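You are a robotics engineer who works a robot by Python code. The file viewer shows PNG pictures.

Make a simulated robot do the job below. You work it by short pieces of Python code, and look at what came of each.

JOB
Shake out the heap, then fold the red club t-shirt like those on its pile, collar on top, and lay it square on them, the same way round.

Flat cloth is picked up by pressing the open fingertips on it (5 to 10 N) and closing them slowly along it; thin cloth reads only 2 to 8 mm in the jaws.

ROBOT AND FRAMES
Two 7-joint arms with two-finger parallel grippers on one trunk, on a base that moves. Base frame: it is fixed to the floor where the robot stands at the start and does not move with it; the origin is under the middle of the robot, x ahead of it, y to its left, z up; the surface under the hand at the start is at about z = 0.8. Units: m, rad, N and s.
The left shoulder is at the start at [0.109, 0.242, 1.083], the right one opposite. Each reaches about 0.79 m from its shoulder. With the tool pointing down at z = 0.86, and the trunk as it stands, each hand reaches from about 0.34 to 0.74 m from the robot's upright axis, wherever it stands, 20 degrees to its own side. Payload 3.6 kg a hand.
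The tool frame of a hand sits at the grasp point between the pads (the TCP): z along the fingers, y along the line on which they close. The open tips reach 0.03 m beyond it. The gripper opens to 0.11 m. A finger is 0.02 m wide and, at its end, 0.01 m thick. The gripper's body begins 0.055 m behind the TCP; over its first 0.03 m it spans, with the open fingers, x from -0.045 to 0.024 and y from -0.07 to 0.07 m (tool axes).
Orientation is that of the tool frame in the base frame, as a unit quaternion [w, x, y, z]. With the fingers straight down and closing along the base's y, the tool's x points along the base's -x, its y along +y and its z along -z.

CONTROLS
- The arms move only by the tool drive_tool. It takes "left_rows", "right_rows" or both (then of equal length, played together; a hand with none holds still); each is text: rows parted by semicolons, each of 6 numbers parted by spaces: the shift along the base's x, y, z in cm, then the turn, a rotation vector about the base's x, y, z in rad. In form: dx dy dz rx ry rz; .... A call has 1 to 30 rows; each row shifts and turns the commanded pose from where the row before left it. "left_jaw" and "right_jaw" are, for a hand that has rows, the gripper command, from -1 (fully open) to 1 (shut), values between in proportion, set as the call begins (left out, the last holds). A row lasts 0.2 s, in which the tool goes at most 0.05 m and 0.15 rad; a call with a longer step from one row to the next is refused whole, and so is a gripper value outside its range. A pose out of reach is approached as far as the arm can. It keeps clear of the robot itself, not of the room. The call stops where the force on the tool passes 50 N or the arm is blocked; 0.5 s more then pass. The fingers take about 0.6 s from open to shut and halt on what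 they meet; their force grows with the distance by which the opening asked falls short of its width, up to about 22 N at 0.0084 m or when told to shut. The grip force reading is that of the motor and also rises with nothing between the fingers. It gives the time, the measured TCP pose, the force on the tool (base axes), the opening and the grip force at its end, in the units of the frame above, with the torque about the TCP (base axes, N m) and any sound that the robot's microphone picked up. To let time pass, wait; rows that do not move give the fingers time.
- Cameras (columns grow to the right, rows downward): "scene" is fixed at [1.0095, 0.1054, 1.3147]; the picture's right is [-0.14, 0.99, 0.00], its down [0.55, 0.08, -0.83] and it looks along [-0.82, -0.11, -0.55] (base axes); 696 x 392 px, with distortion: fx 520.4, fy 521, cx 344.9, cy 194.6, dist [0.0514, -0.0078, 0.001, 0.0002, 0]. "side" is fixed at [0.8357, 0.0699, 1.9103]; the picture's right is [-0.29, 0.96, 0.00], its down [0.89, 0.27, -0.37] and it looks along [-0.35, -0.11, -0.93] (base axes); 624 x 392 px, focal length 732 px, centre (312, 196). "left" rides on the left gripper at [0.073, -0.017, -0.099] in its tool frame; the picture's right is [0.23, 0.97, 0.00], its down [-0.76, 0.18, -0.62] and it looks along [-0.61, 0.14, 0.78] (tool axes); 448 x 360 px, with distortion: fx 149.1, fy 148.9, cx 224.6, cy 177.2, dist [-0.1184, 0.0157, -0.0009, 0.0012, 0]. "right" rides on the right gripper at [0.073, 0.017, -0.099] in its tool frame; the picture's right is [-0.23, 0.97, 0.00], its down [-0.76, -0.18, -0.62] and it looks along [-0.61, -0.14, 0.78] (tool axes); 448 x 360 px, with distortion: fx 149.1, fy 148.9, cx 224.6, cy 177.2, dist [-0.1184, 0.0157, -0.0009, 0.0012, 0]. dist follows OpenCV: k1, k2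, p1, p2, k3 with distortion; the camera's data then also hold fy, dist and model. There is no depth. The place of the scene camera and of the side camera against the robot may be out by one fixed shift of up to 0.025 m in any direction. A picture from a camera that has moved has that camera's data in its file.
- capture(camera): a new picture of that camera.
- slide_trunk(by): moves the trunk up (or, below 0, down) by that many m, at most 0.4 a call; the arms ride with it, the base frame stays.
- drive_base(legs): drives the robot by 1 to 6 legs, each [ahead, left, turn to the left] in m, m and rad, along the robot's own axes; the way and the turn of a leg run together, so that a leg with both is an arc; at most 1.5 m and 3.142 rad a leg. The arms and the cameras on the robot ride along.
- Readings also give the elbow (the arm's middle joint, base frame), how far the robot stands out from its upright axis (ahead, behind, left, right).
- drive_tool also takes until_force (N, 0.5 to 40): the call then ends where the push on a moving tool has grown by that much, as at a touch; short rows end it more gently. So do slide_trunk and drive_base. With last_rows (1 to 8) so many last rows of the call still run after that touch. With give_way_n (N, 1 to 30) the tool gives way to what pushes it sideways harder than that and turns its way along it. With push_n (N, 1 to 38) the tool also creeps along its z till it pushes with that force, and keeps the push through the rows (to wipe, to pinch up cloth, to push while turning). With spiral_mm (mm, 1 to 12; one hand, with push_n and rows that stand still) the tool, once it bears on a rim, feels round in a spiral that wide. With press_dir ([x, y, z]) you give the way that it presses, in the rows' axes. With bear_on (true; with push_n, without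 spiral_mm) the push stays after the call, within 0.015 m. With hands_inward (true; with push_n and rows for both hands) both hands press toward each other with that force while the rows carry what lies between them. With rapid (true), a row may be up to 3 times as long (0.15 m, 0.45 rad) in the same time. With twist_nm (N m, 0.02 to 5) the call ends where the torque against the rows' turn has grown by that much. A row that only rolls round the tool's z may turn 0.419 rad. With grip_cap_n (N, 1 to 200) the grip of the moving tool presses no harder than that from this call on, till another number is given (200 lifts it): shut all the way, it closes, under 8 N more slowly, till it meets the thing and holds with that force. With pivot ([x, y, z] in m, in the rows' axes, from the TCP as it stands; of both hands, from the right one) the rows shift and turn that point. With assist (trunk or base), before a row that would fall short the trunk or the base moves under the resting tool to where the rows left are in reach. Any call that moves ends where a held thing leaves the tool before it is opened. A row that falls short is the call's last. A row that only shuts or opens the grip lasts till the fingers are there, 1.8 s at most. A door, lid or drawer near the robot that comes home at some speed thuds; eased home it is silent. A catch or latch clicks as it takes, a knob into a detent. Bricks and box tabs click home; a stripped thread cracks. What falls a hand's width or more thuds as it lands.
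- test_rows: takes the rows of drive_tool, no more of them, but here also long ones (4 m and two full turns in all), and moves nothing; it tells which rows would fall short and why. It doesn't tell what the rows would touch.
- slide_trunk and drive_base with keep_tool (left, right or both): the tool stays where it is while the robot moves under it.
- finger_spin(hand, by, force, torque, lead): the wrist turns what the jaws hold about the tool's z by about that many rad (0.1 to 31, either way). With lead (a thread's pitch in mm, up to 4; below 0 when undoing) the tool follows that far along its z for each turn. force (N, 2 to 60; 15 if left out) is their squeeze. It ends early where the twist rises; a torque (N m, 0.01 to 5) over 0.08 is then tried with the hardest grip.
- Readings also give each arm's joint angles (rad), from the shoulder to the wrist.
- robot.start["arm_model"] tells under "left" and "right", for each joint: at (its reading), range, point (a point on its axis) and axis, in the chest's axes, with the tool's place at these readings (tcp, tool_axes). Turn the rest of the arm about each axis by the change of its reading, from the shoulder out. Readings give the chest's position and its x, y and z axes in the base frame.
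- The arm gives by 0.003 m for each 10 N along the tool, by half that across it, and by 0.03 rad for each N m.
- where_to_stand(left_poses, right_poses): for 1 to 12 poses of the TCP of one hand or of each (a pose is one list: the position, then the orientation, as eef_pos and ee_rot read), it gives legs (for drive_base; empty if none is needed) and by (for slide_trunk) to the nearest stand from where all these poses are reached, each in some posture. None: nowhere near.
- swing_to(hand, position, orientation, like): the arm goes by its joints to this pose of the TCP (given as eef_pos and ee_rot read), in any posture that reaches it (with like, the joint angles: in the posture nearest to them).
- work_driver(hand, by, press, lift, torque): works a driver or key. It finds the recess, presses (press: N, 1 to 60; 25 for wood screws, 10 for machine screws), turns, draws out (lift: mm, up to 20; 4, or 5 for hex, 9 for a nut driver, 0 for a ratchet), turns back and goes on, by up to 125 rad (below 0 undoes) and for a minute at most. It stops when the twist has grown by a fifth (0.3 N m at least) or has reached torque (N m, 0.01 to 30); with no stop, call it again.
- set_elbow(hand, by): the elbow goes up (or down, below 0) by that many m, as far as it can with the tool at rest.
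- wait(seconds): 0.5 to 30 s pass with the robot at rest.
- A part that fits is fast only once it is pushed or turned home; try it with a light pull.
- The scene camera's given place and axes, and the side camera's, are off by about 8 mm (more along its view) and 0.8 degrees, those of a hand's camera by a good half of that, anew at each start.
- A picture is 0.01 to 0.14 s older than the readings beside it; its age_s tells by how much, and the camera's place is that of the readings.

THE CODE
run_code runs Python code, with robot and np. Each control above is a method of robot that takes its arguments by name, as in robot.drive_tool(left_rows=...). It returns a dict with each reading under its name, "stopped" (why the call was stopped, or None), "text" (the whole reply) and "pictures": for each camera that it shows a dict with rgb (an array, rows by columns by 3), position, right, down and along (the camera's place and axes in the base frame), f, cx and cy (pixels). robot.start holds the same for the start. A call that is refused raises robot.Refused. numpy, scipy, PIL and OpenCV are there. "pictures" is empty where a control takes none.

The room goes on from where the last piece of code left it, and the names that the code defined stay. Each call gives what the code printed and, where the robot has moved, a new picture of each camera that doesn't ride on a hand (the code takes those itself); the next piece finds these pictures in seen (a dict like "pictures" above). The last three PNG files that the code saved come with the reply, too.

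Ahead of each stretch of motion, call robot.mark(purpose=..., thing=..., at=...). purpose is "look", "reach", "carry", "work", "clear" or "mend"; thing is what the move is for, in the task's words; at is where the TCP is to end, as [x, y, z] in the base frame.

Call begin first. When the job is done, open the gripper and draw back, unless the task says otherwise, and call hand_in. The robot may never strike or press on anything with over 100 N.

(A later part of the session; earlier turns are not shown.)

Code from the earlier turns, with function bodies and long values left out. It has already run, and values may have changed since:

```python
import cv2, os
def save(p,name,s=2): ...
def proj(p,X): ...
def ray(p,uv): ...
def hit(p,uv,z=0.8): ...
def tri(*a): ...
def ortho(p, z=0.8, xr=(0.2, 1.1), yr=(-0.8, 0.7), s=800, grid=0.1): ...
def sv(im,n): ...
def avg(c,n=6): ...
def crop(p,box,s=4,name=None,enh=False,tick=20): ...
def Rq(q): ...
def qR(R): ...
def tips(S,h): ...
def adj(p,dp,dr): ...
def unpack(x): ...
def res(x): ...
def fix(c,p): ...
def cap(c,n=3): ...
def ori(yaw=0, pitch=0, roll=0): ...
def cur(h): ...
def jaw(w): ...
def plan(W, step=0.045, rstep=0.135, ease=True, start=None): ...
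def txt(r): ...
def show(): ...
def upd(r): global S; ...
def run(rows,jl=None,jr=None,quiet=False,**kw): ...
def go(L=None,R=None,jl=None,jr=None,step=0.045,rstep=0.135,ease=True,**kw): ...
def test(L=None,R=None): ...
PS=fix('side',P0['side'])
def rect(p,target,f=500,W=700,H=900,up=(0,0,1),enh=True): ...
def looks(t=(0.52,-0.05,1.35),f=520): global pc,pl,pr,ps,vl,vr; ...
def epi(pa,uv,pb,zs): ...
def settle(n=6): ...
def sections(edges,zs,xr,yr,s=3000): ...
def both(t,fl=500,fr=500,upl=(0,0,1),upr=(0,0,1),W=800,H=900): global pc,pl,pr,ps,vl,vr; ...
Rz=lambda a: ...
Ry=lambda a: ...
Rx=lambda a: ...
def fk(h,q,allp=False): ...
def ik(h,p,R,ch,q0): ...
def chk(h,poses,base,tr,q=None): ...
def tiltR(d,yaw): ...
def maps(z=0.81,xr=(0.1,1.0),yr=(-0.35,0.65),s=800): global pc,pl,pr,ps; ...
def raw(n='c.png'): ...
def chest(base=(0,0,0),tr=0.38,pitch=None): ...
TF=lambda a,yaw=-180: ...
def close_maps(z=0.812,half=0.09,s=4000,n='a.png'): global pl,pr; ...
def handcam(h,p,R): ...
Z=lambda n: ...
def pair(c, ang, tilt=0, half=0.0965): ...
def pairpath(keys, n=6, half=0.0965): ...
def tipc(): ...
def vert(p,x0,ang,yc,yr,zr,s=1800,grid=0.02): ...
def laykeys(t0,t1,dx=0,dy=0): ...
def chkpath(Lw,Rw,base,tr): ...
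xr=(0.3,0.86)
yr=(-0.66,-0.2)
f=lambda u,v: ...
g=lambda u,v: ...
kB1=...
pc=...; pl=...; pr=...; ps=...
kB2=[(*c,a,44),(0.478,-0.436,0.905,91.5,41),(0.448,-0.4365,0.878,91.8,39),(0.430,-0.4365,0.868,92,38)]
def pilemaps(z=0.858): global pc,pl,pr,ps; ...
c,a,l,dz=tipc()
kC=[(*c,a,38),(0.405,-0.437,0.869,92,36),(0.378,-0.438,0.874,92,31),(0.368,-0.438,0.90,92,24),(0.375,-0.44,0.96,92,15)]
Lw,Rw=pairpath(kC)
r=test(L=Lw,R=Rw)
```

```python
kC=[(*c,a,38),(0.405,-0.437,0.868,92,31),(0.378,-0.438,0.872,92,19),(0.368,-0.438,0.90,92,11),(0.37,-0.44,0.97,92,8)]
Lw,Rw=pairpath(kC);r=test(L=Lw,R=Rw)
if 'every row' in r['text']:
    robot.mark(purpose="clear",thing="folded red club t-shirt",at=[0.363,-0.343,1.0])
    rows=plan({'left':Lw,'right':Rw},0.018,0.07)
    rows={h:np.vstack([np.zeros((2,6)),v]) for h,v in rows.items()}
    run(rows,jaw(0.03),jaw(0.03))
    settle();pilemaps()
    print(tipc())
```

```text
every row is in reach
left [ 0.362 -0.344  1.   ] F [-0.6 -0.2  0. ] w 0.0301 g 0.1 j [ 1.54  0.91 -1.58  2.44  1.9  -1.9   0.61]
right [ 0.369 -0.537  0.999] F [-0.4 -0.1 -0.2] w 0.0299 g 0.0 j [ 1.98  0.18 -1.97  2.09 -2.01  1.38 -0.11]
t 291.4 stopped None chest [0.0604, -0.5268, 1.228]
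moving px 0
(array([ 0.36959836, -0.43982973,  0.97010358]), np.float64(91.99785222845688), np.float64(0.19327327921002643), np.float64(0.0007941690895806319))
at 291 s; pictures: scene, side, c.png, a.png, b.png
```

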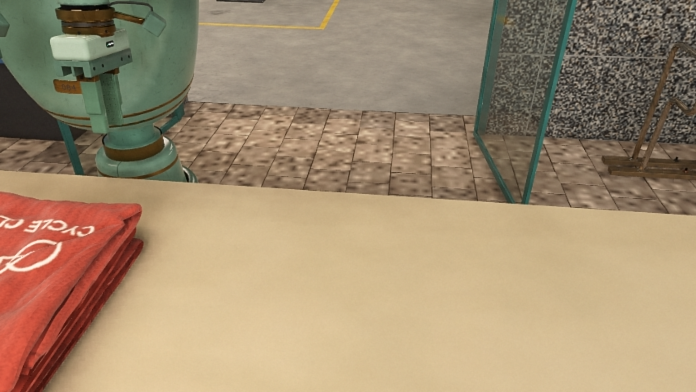

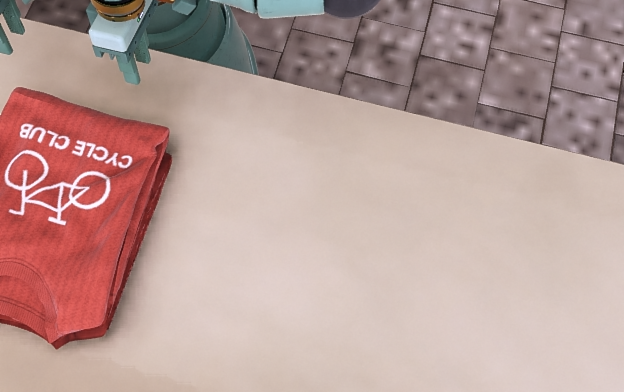

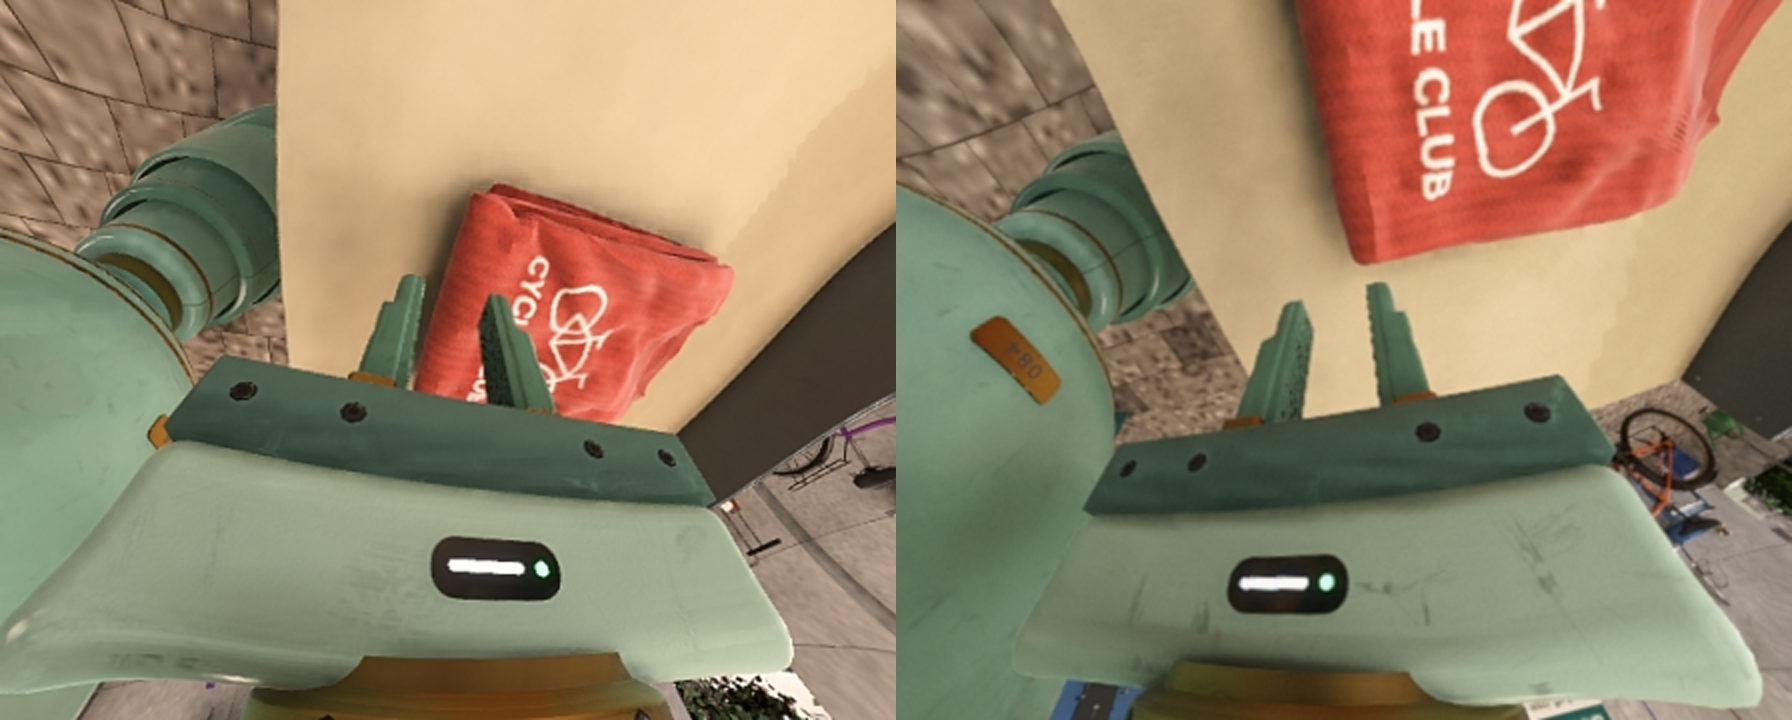

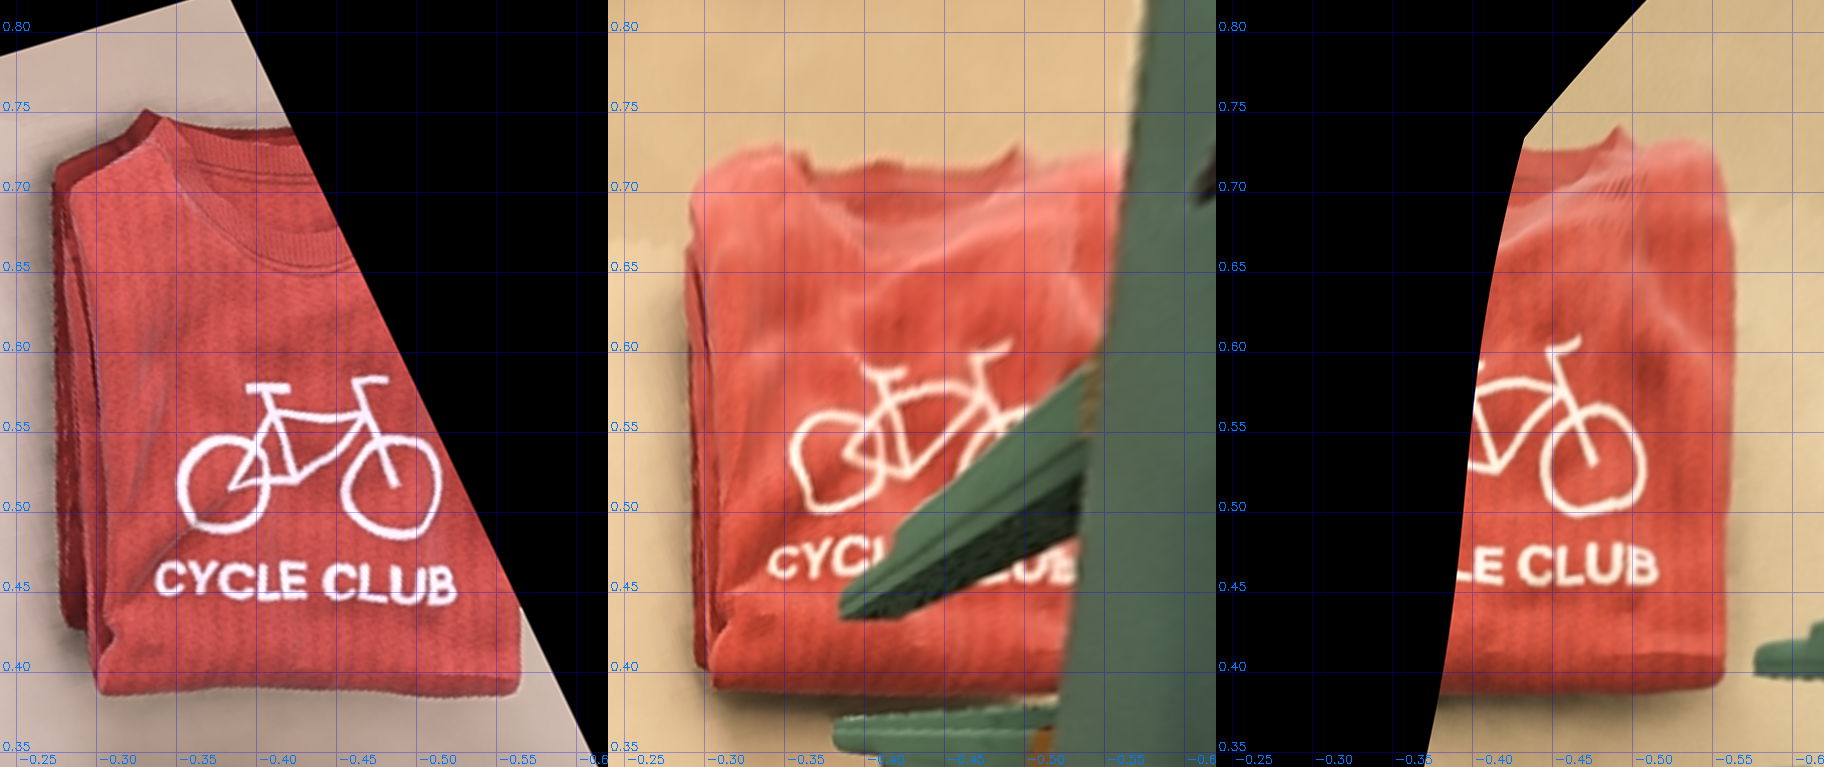

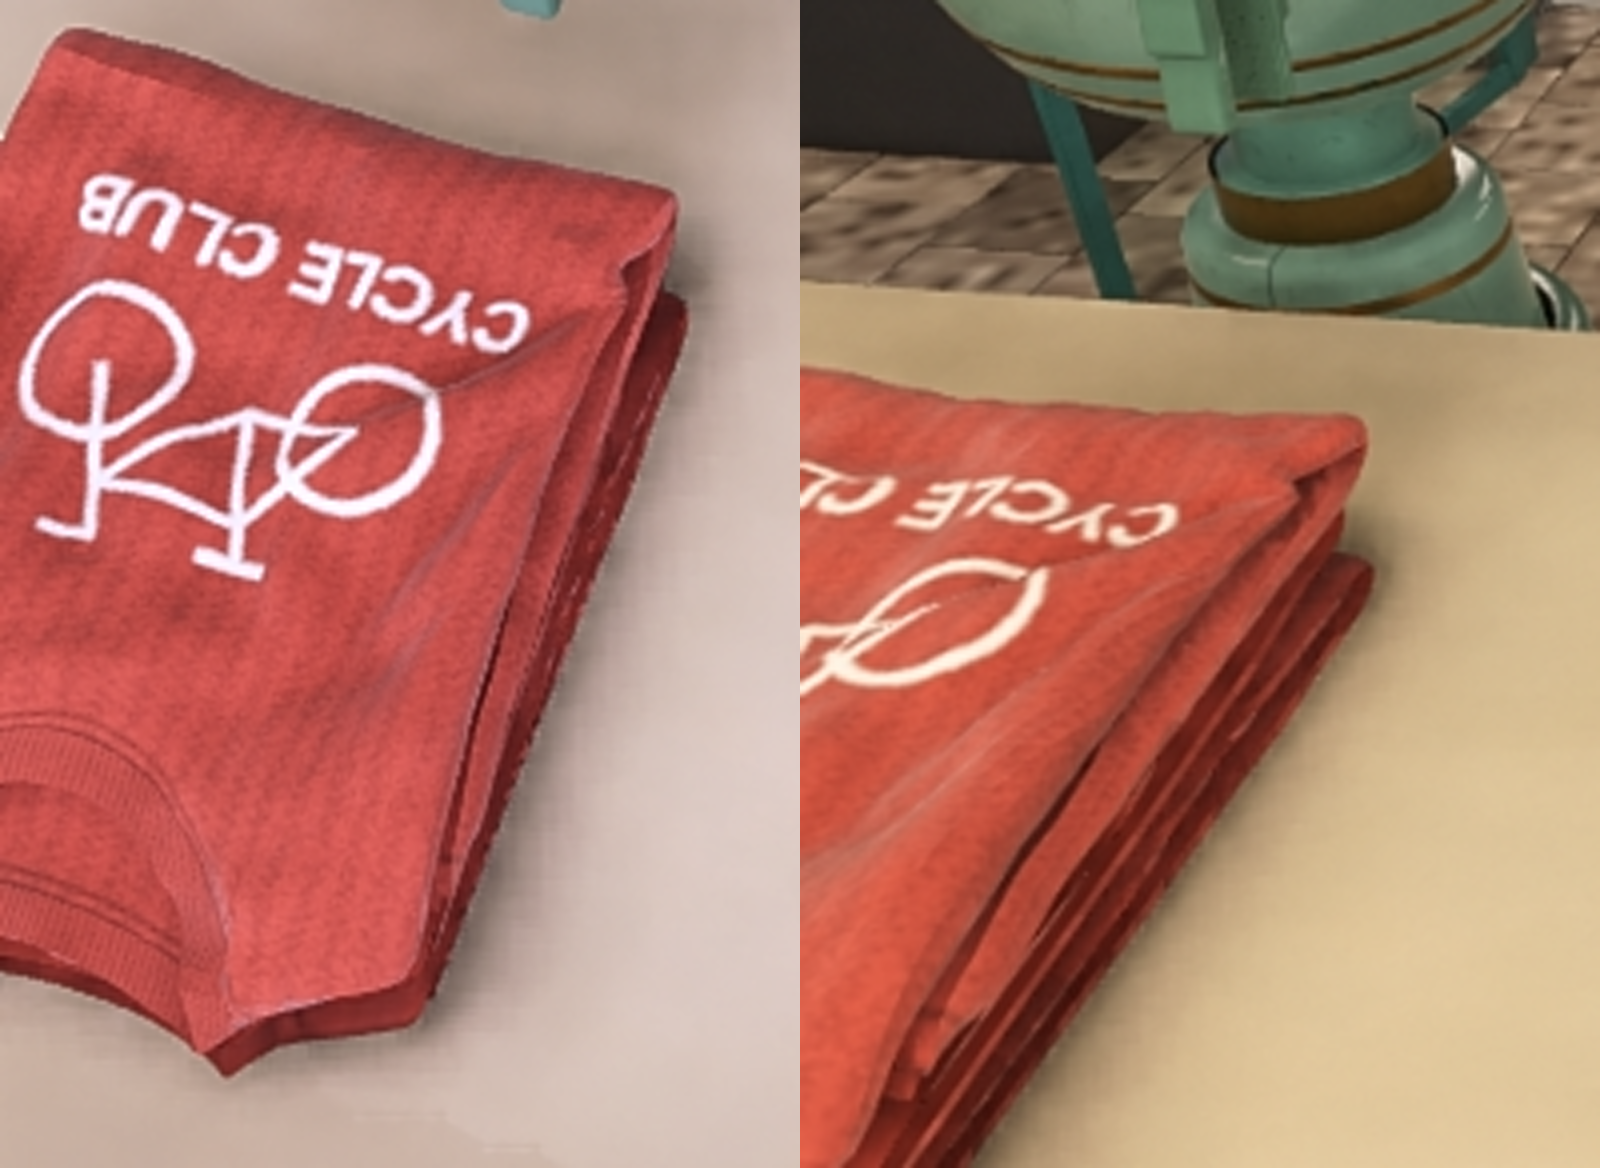

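```python
pl0,pr0=pl,pr
Lw=[((0.36,-0.25,1.08),None)];Rw=[((0.37,-0.68,1.08),None)]
r=test(L=Lw,R=Rw)
if 'every row' not in r['text']:
    Lw=[((0.385,-0.27,1.08),None)];Rw=[((0.385,-0.66,1.08),None)];r=test(L=Lw,R=Rw)
if 'every row' in r['text']:
    robot.mark(purpose="clear",thing="folded red club t-shirt",at=list(Lw[0][0]))
    go(L=Lw,R=Rw,jl=-1,jr=-1,step=0.035)
    settle()
    pl=cap('left',4);pr=cap('right',4);pc=cap('scene',4);ps=cap('side',6);raw()
    xr=(0.34,0.82);yr=(-0.62,-0.24);s=1600
    out=np.array([(0.404,-0.304),(0.415,-0.567),(0.718,-0.550),(0.748,-0.483),(0.735,-0.415),(0.741,-0.346),(0.70,-0.286)])
    ims=[]
    for p,z in((PS,0.842),(ps,0.866),(pl,0.866),(pr,0.866)):
        im=ortho(p,z,xr,yr,1250,0.05)
        cv2.polylines(im,[np.c_[(yr[1]-out[:,1])*1250,(xr[1]-out[:,0])*1250].astype(np.int32)],True,(255,255,0),1);ims.append(im)
    sv(np.hstack(ims),'a.png')
    f=lambda u,v:(u/4-0.4,v/4+80-0.4);g=lambda u,v:((u-800)/4-0.4,v/4+100-0.4)
    print('near-left corner',tri((ps,f(675,195)),(pc,g(1362,420))))
    print('C',tri((ps,f(527,325)),(pc,g(1175,520))),'wheel',tri((ps,f(437,420)),(pc,g(1040,590))))
```

```text
every row is in reach
left [ 0.36 -0.25  1.08] F [-0.6 -0.4 -0.2] w 0.1101 g 0.1 j [ 1.73  1.28 -1.44  2.46  2.24 -1.99  0.3 ]
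right [ 0.371 -0.68   1.079] F [-0.4 -0.2 -0.3] w 0.1098 g 0.1 j [ 2.25  0.72 -2.01  2.36 -1.86  1.46 -0.48]
t 293.1 stopped None chest [0.0605, -0.5269, 1.228]
moving px 0
near-left corner (array([ 0.38991238, -0.29913182,  0.86609802]), [0.0006352692396499333, 0.0006352692396499364])
C (array([ 0.45799703, -0.33265215,  0.86738413]), [0.0009517048656540691, 0.0009517048656540021]) wheel (array([ 0.50620664, -0.34818363,  0.87380378]), [0.0005156061192482834, 0.000515606119248193])
at 293 s; pictures: scene, side, c.png, a.png
```

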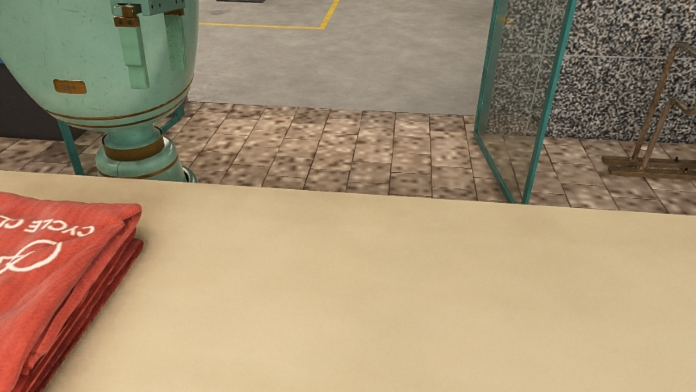

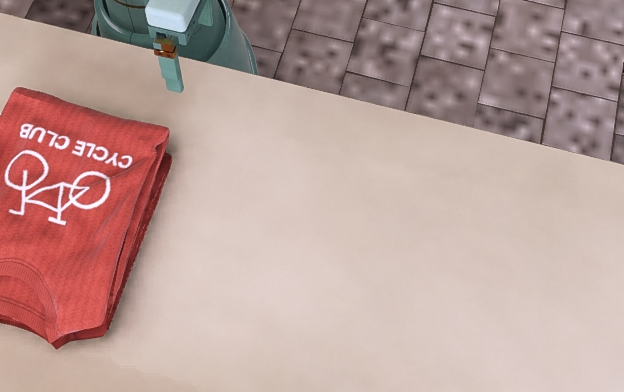

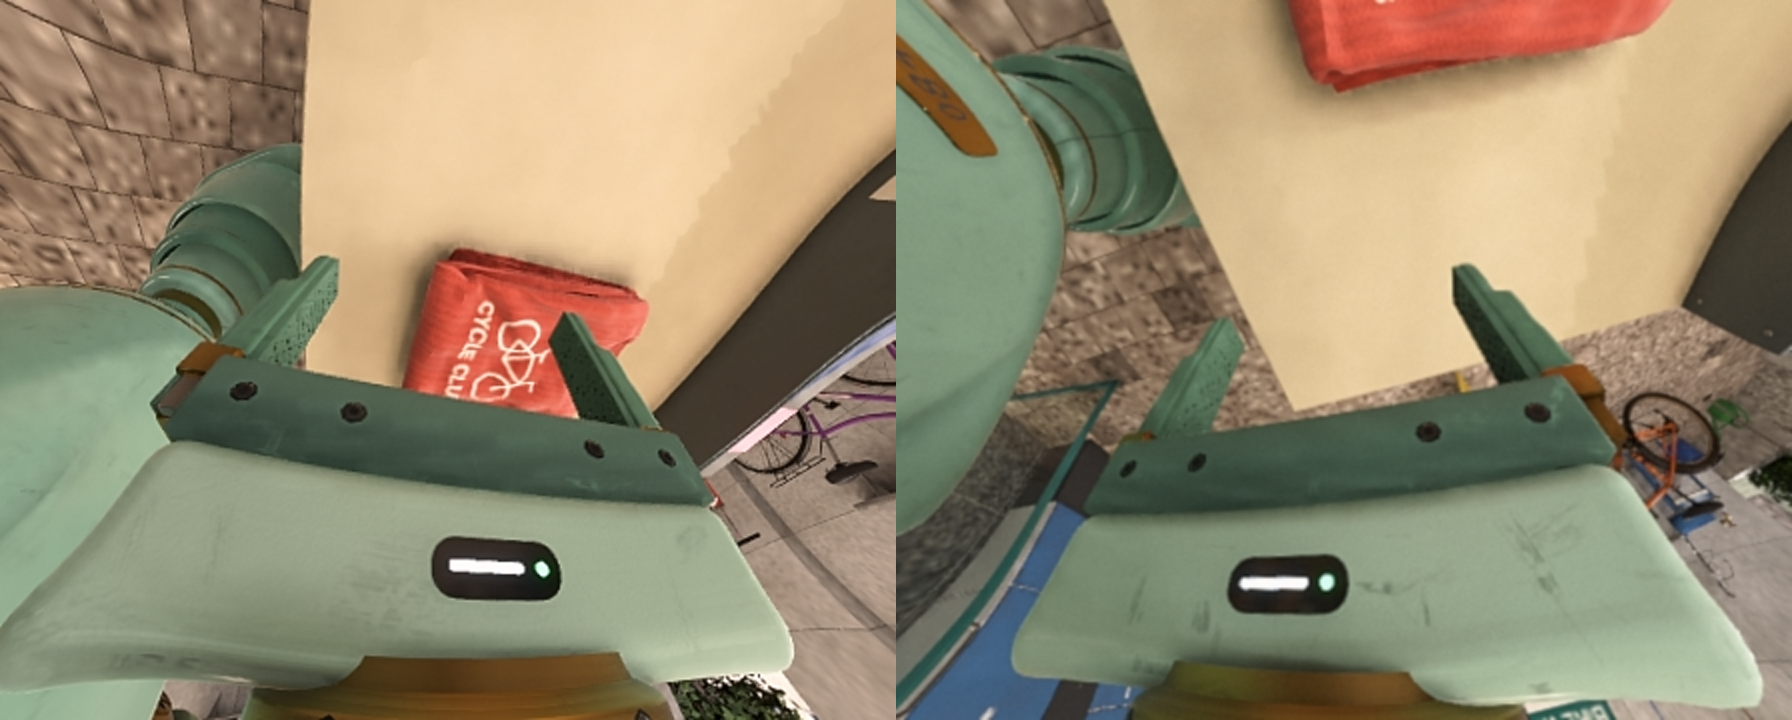

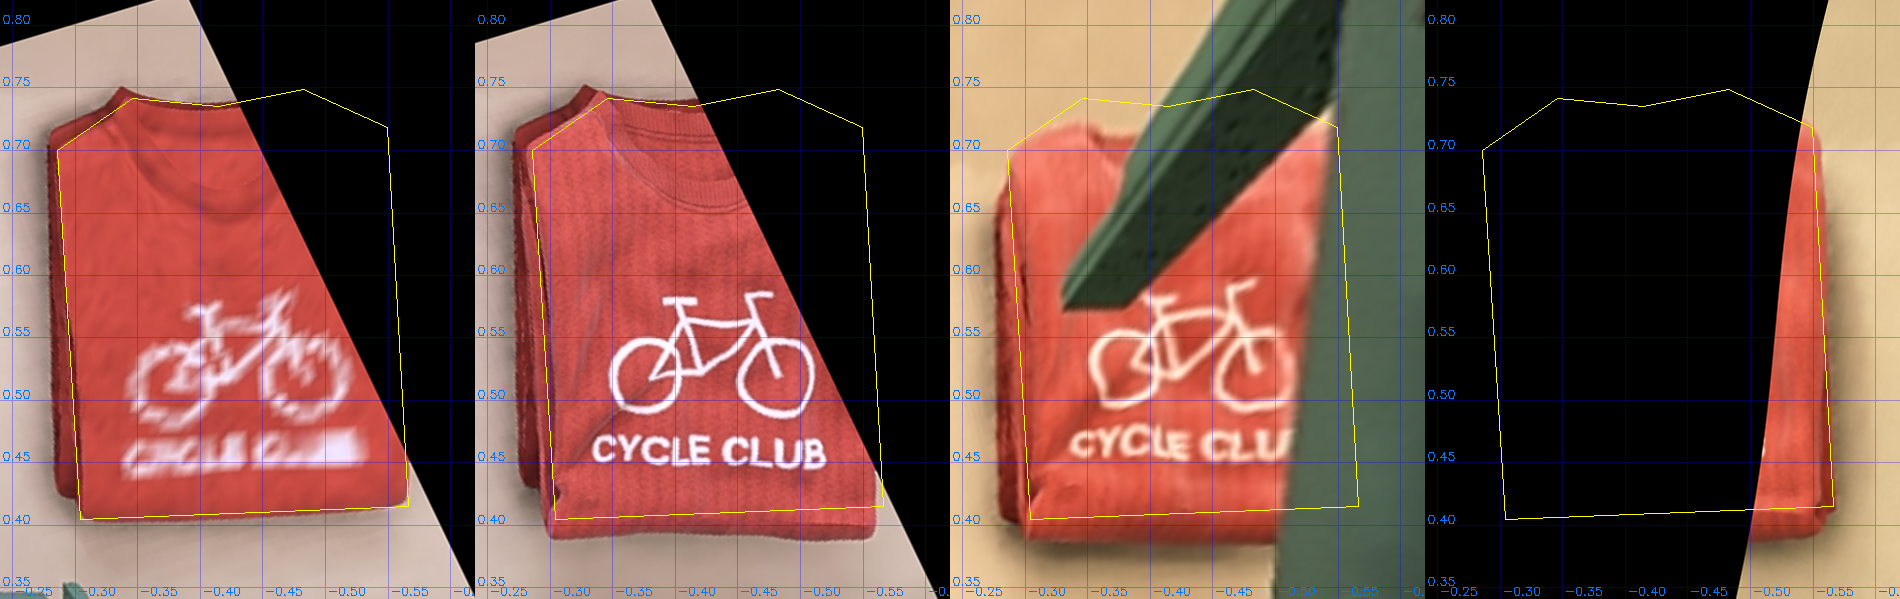

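Request:
hand_in()

```text
Handed in.
```

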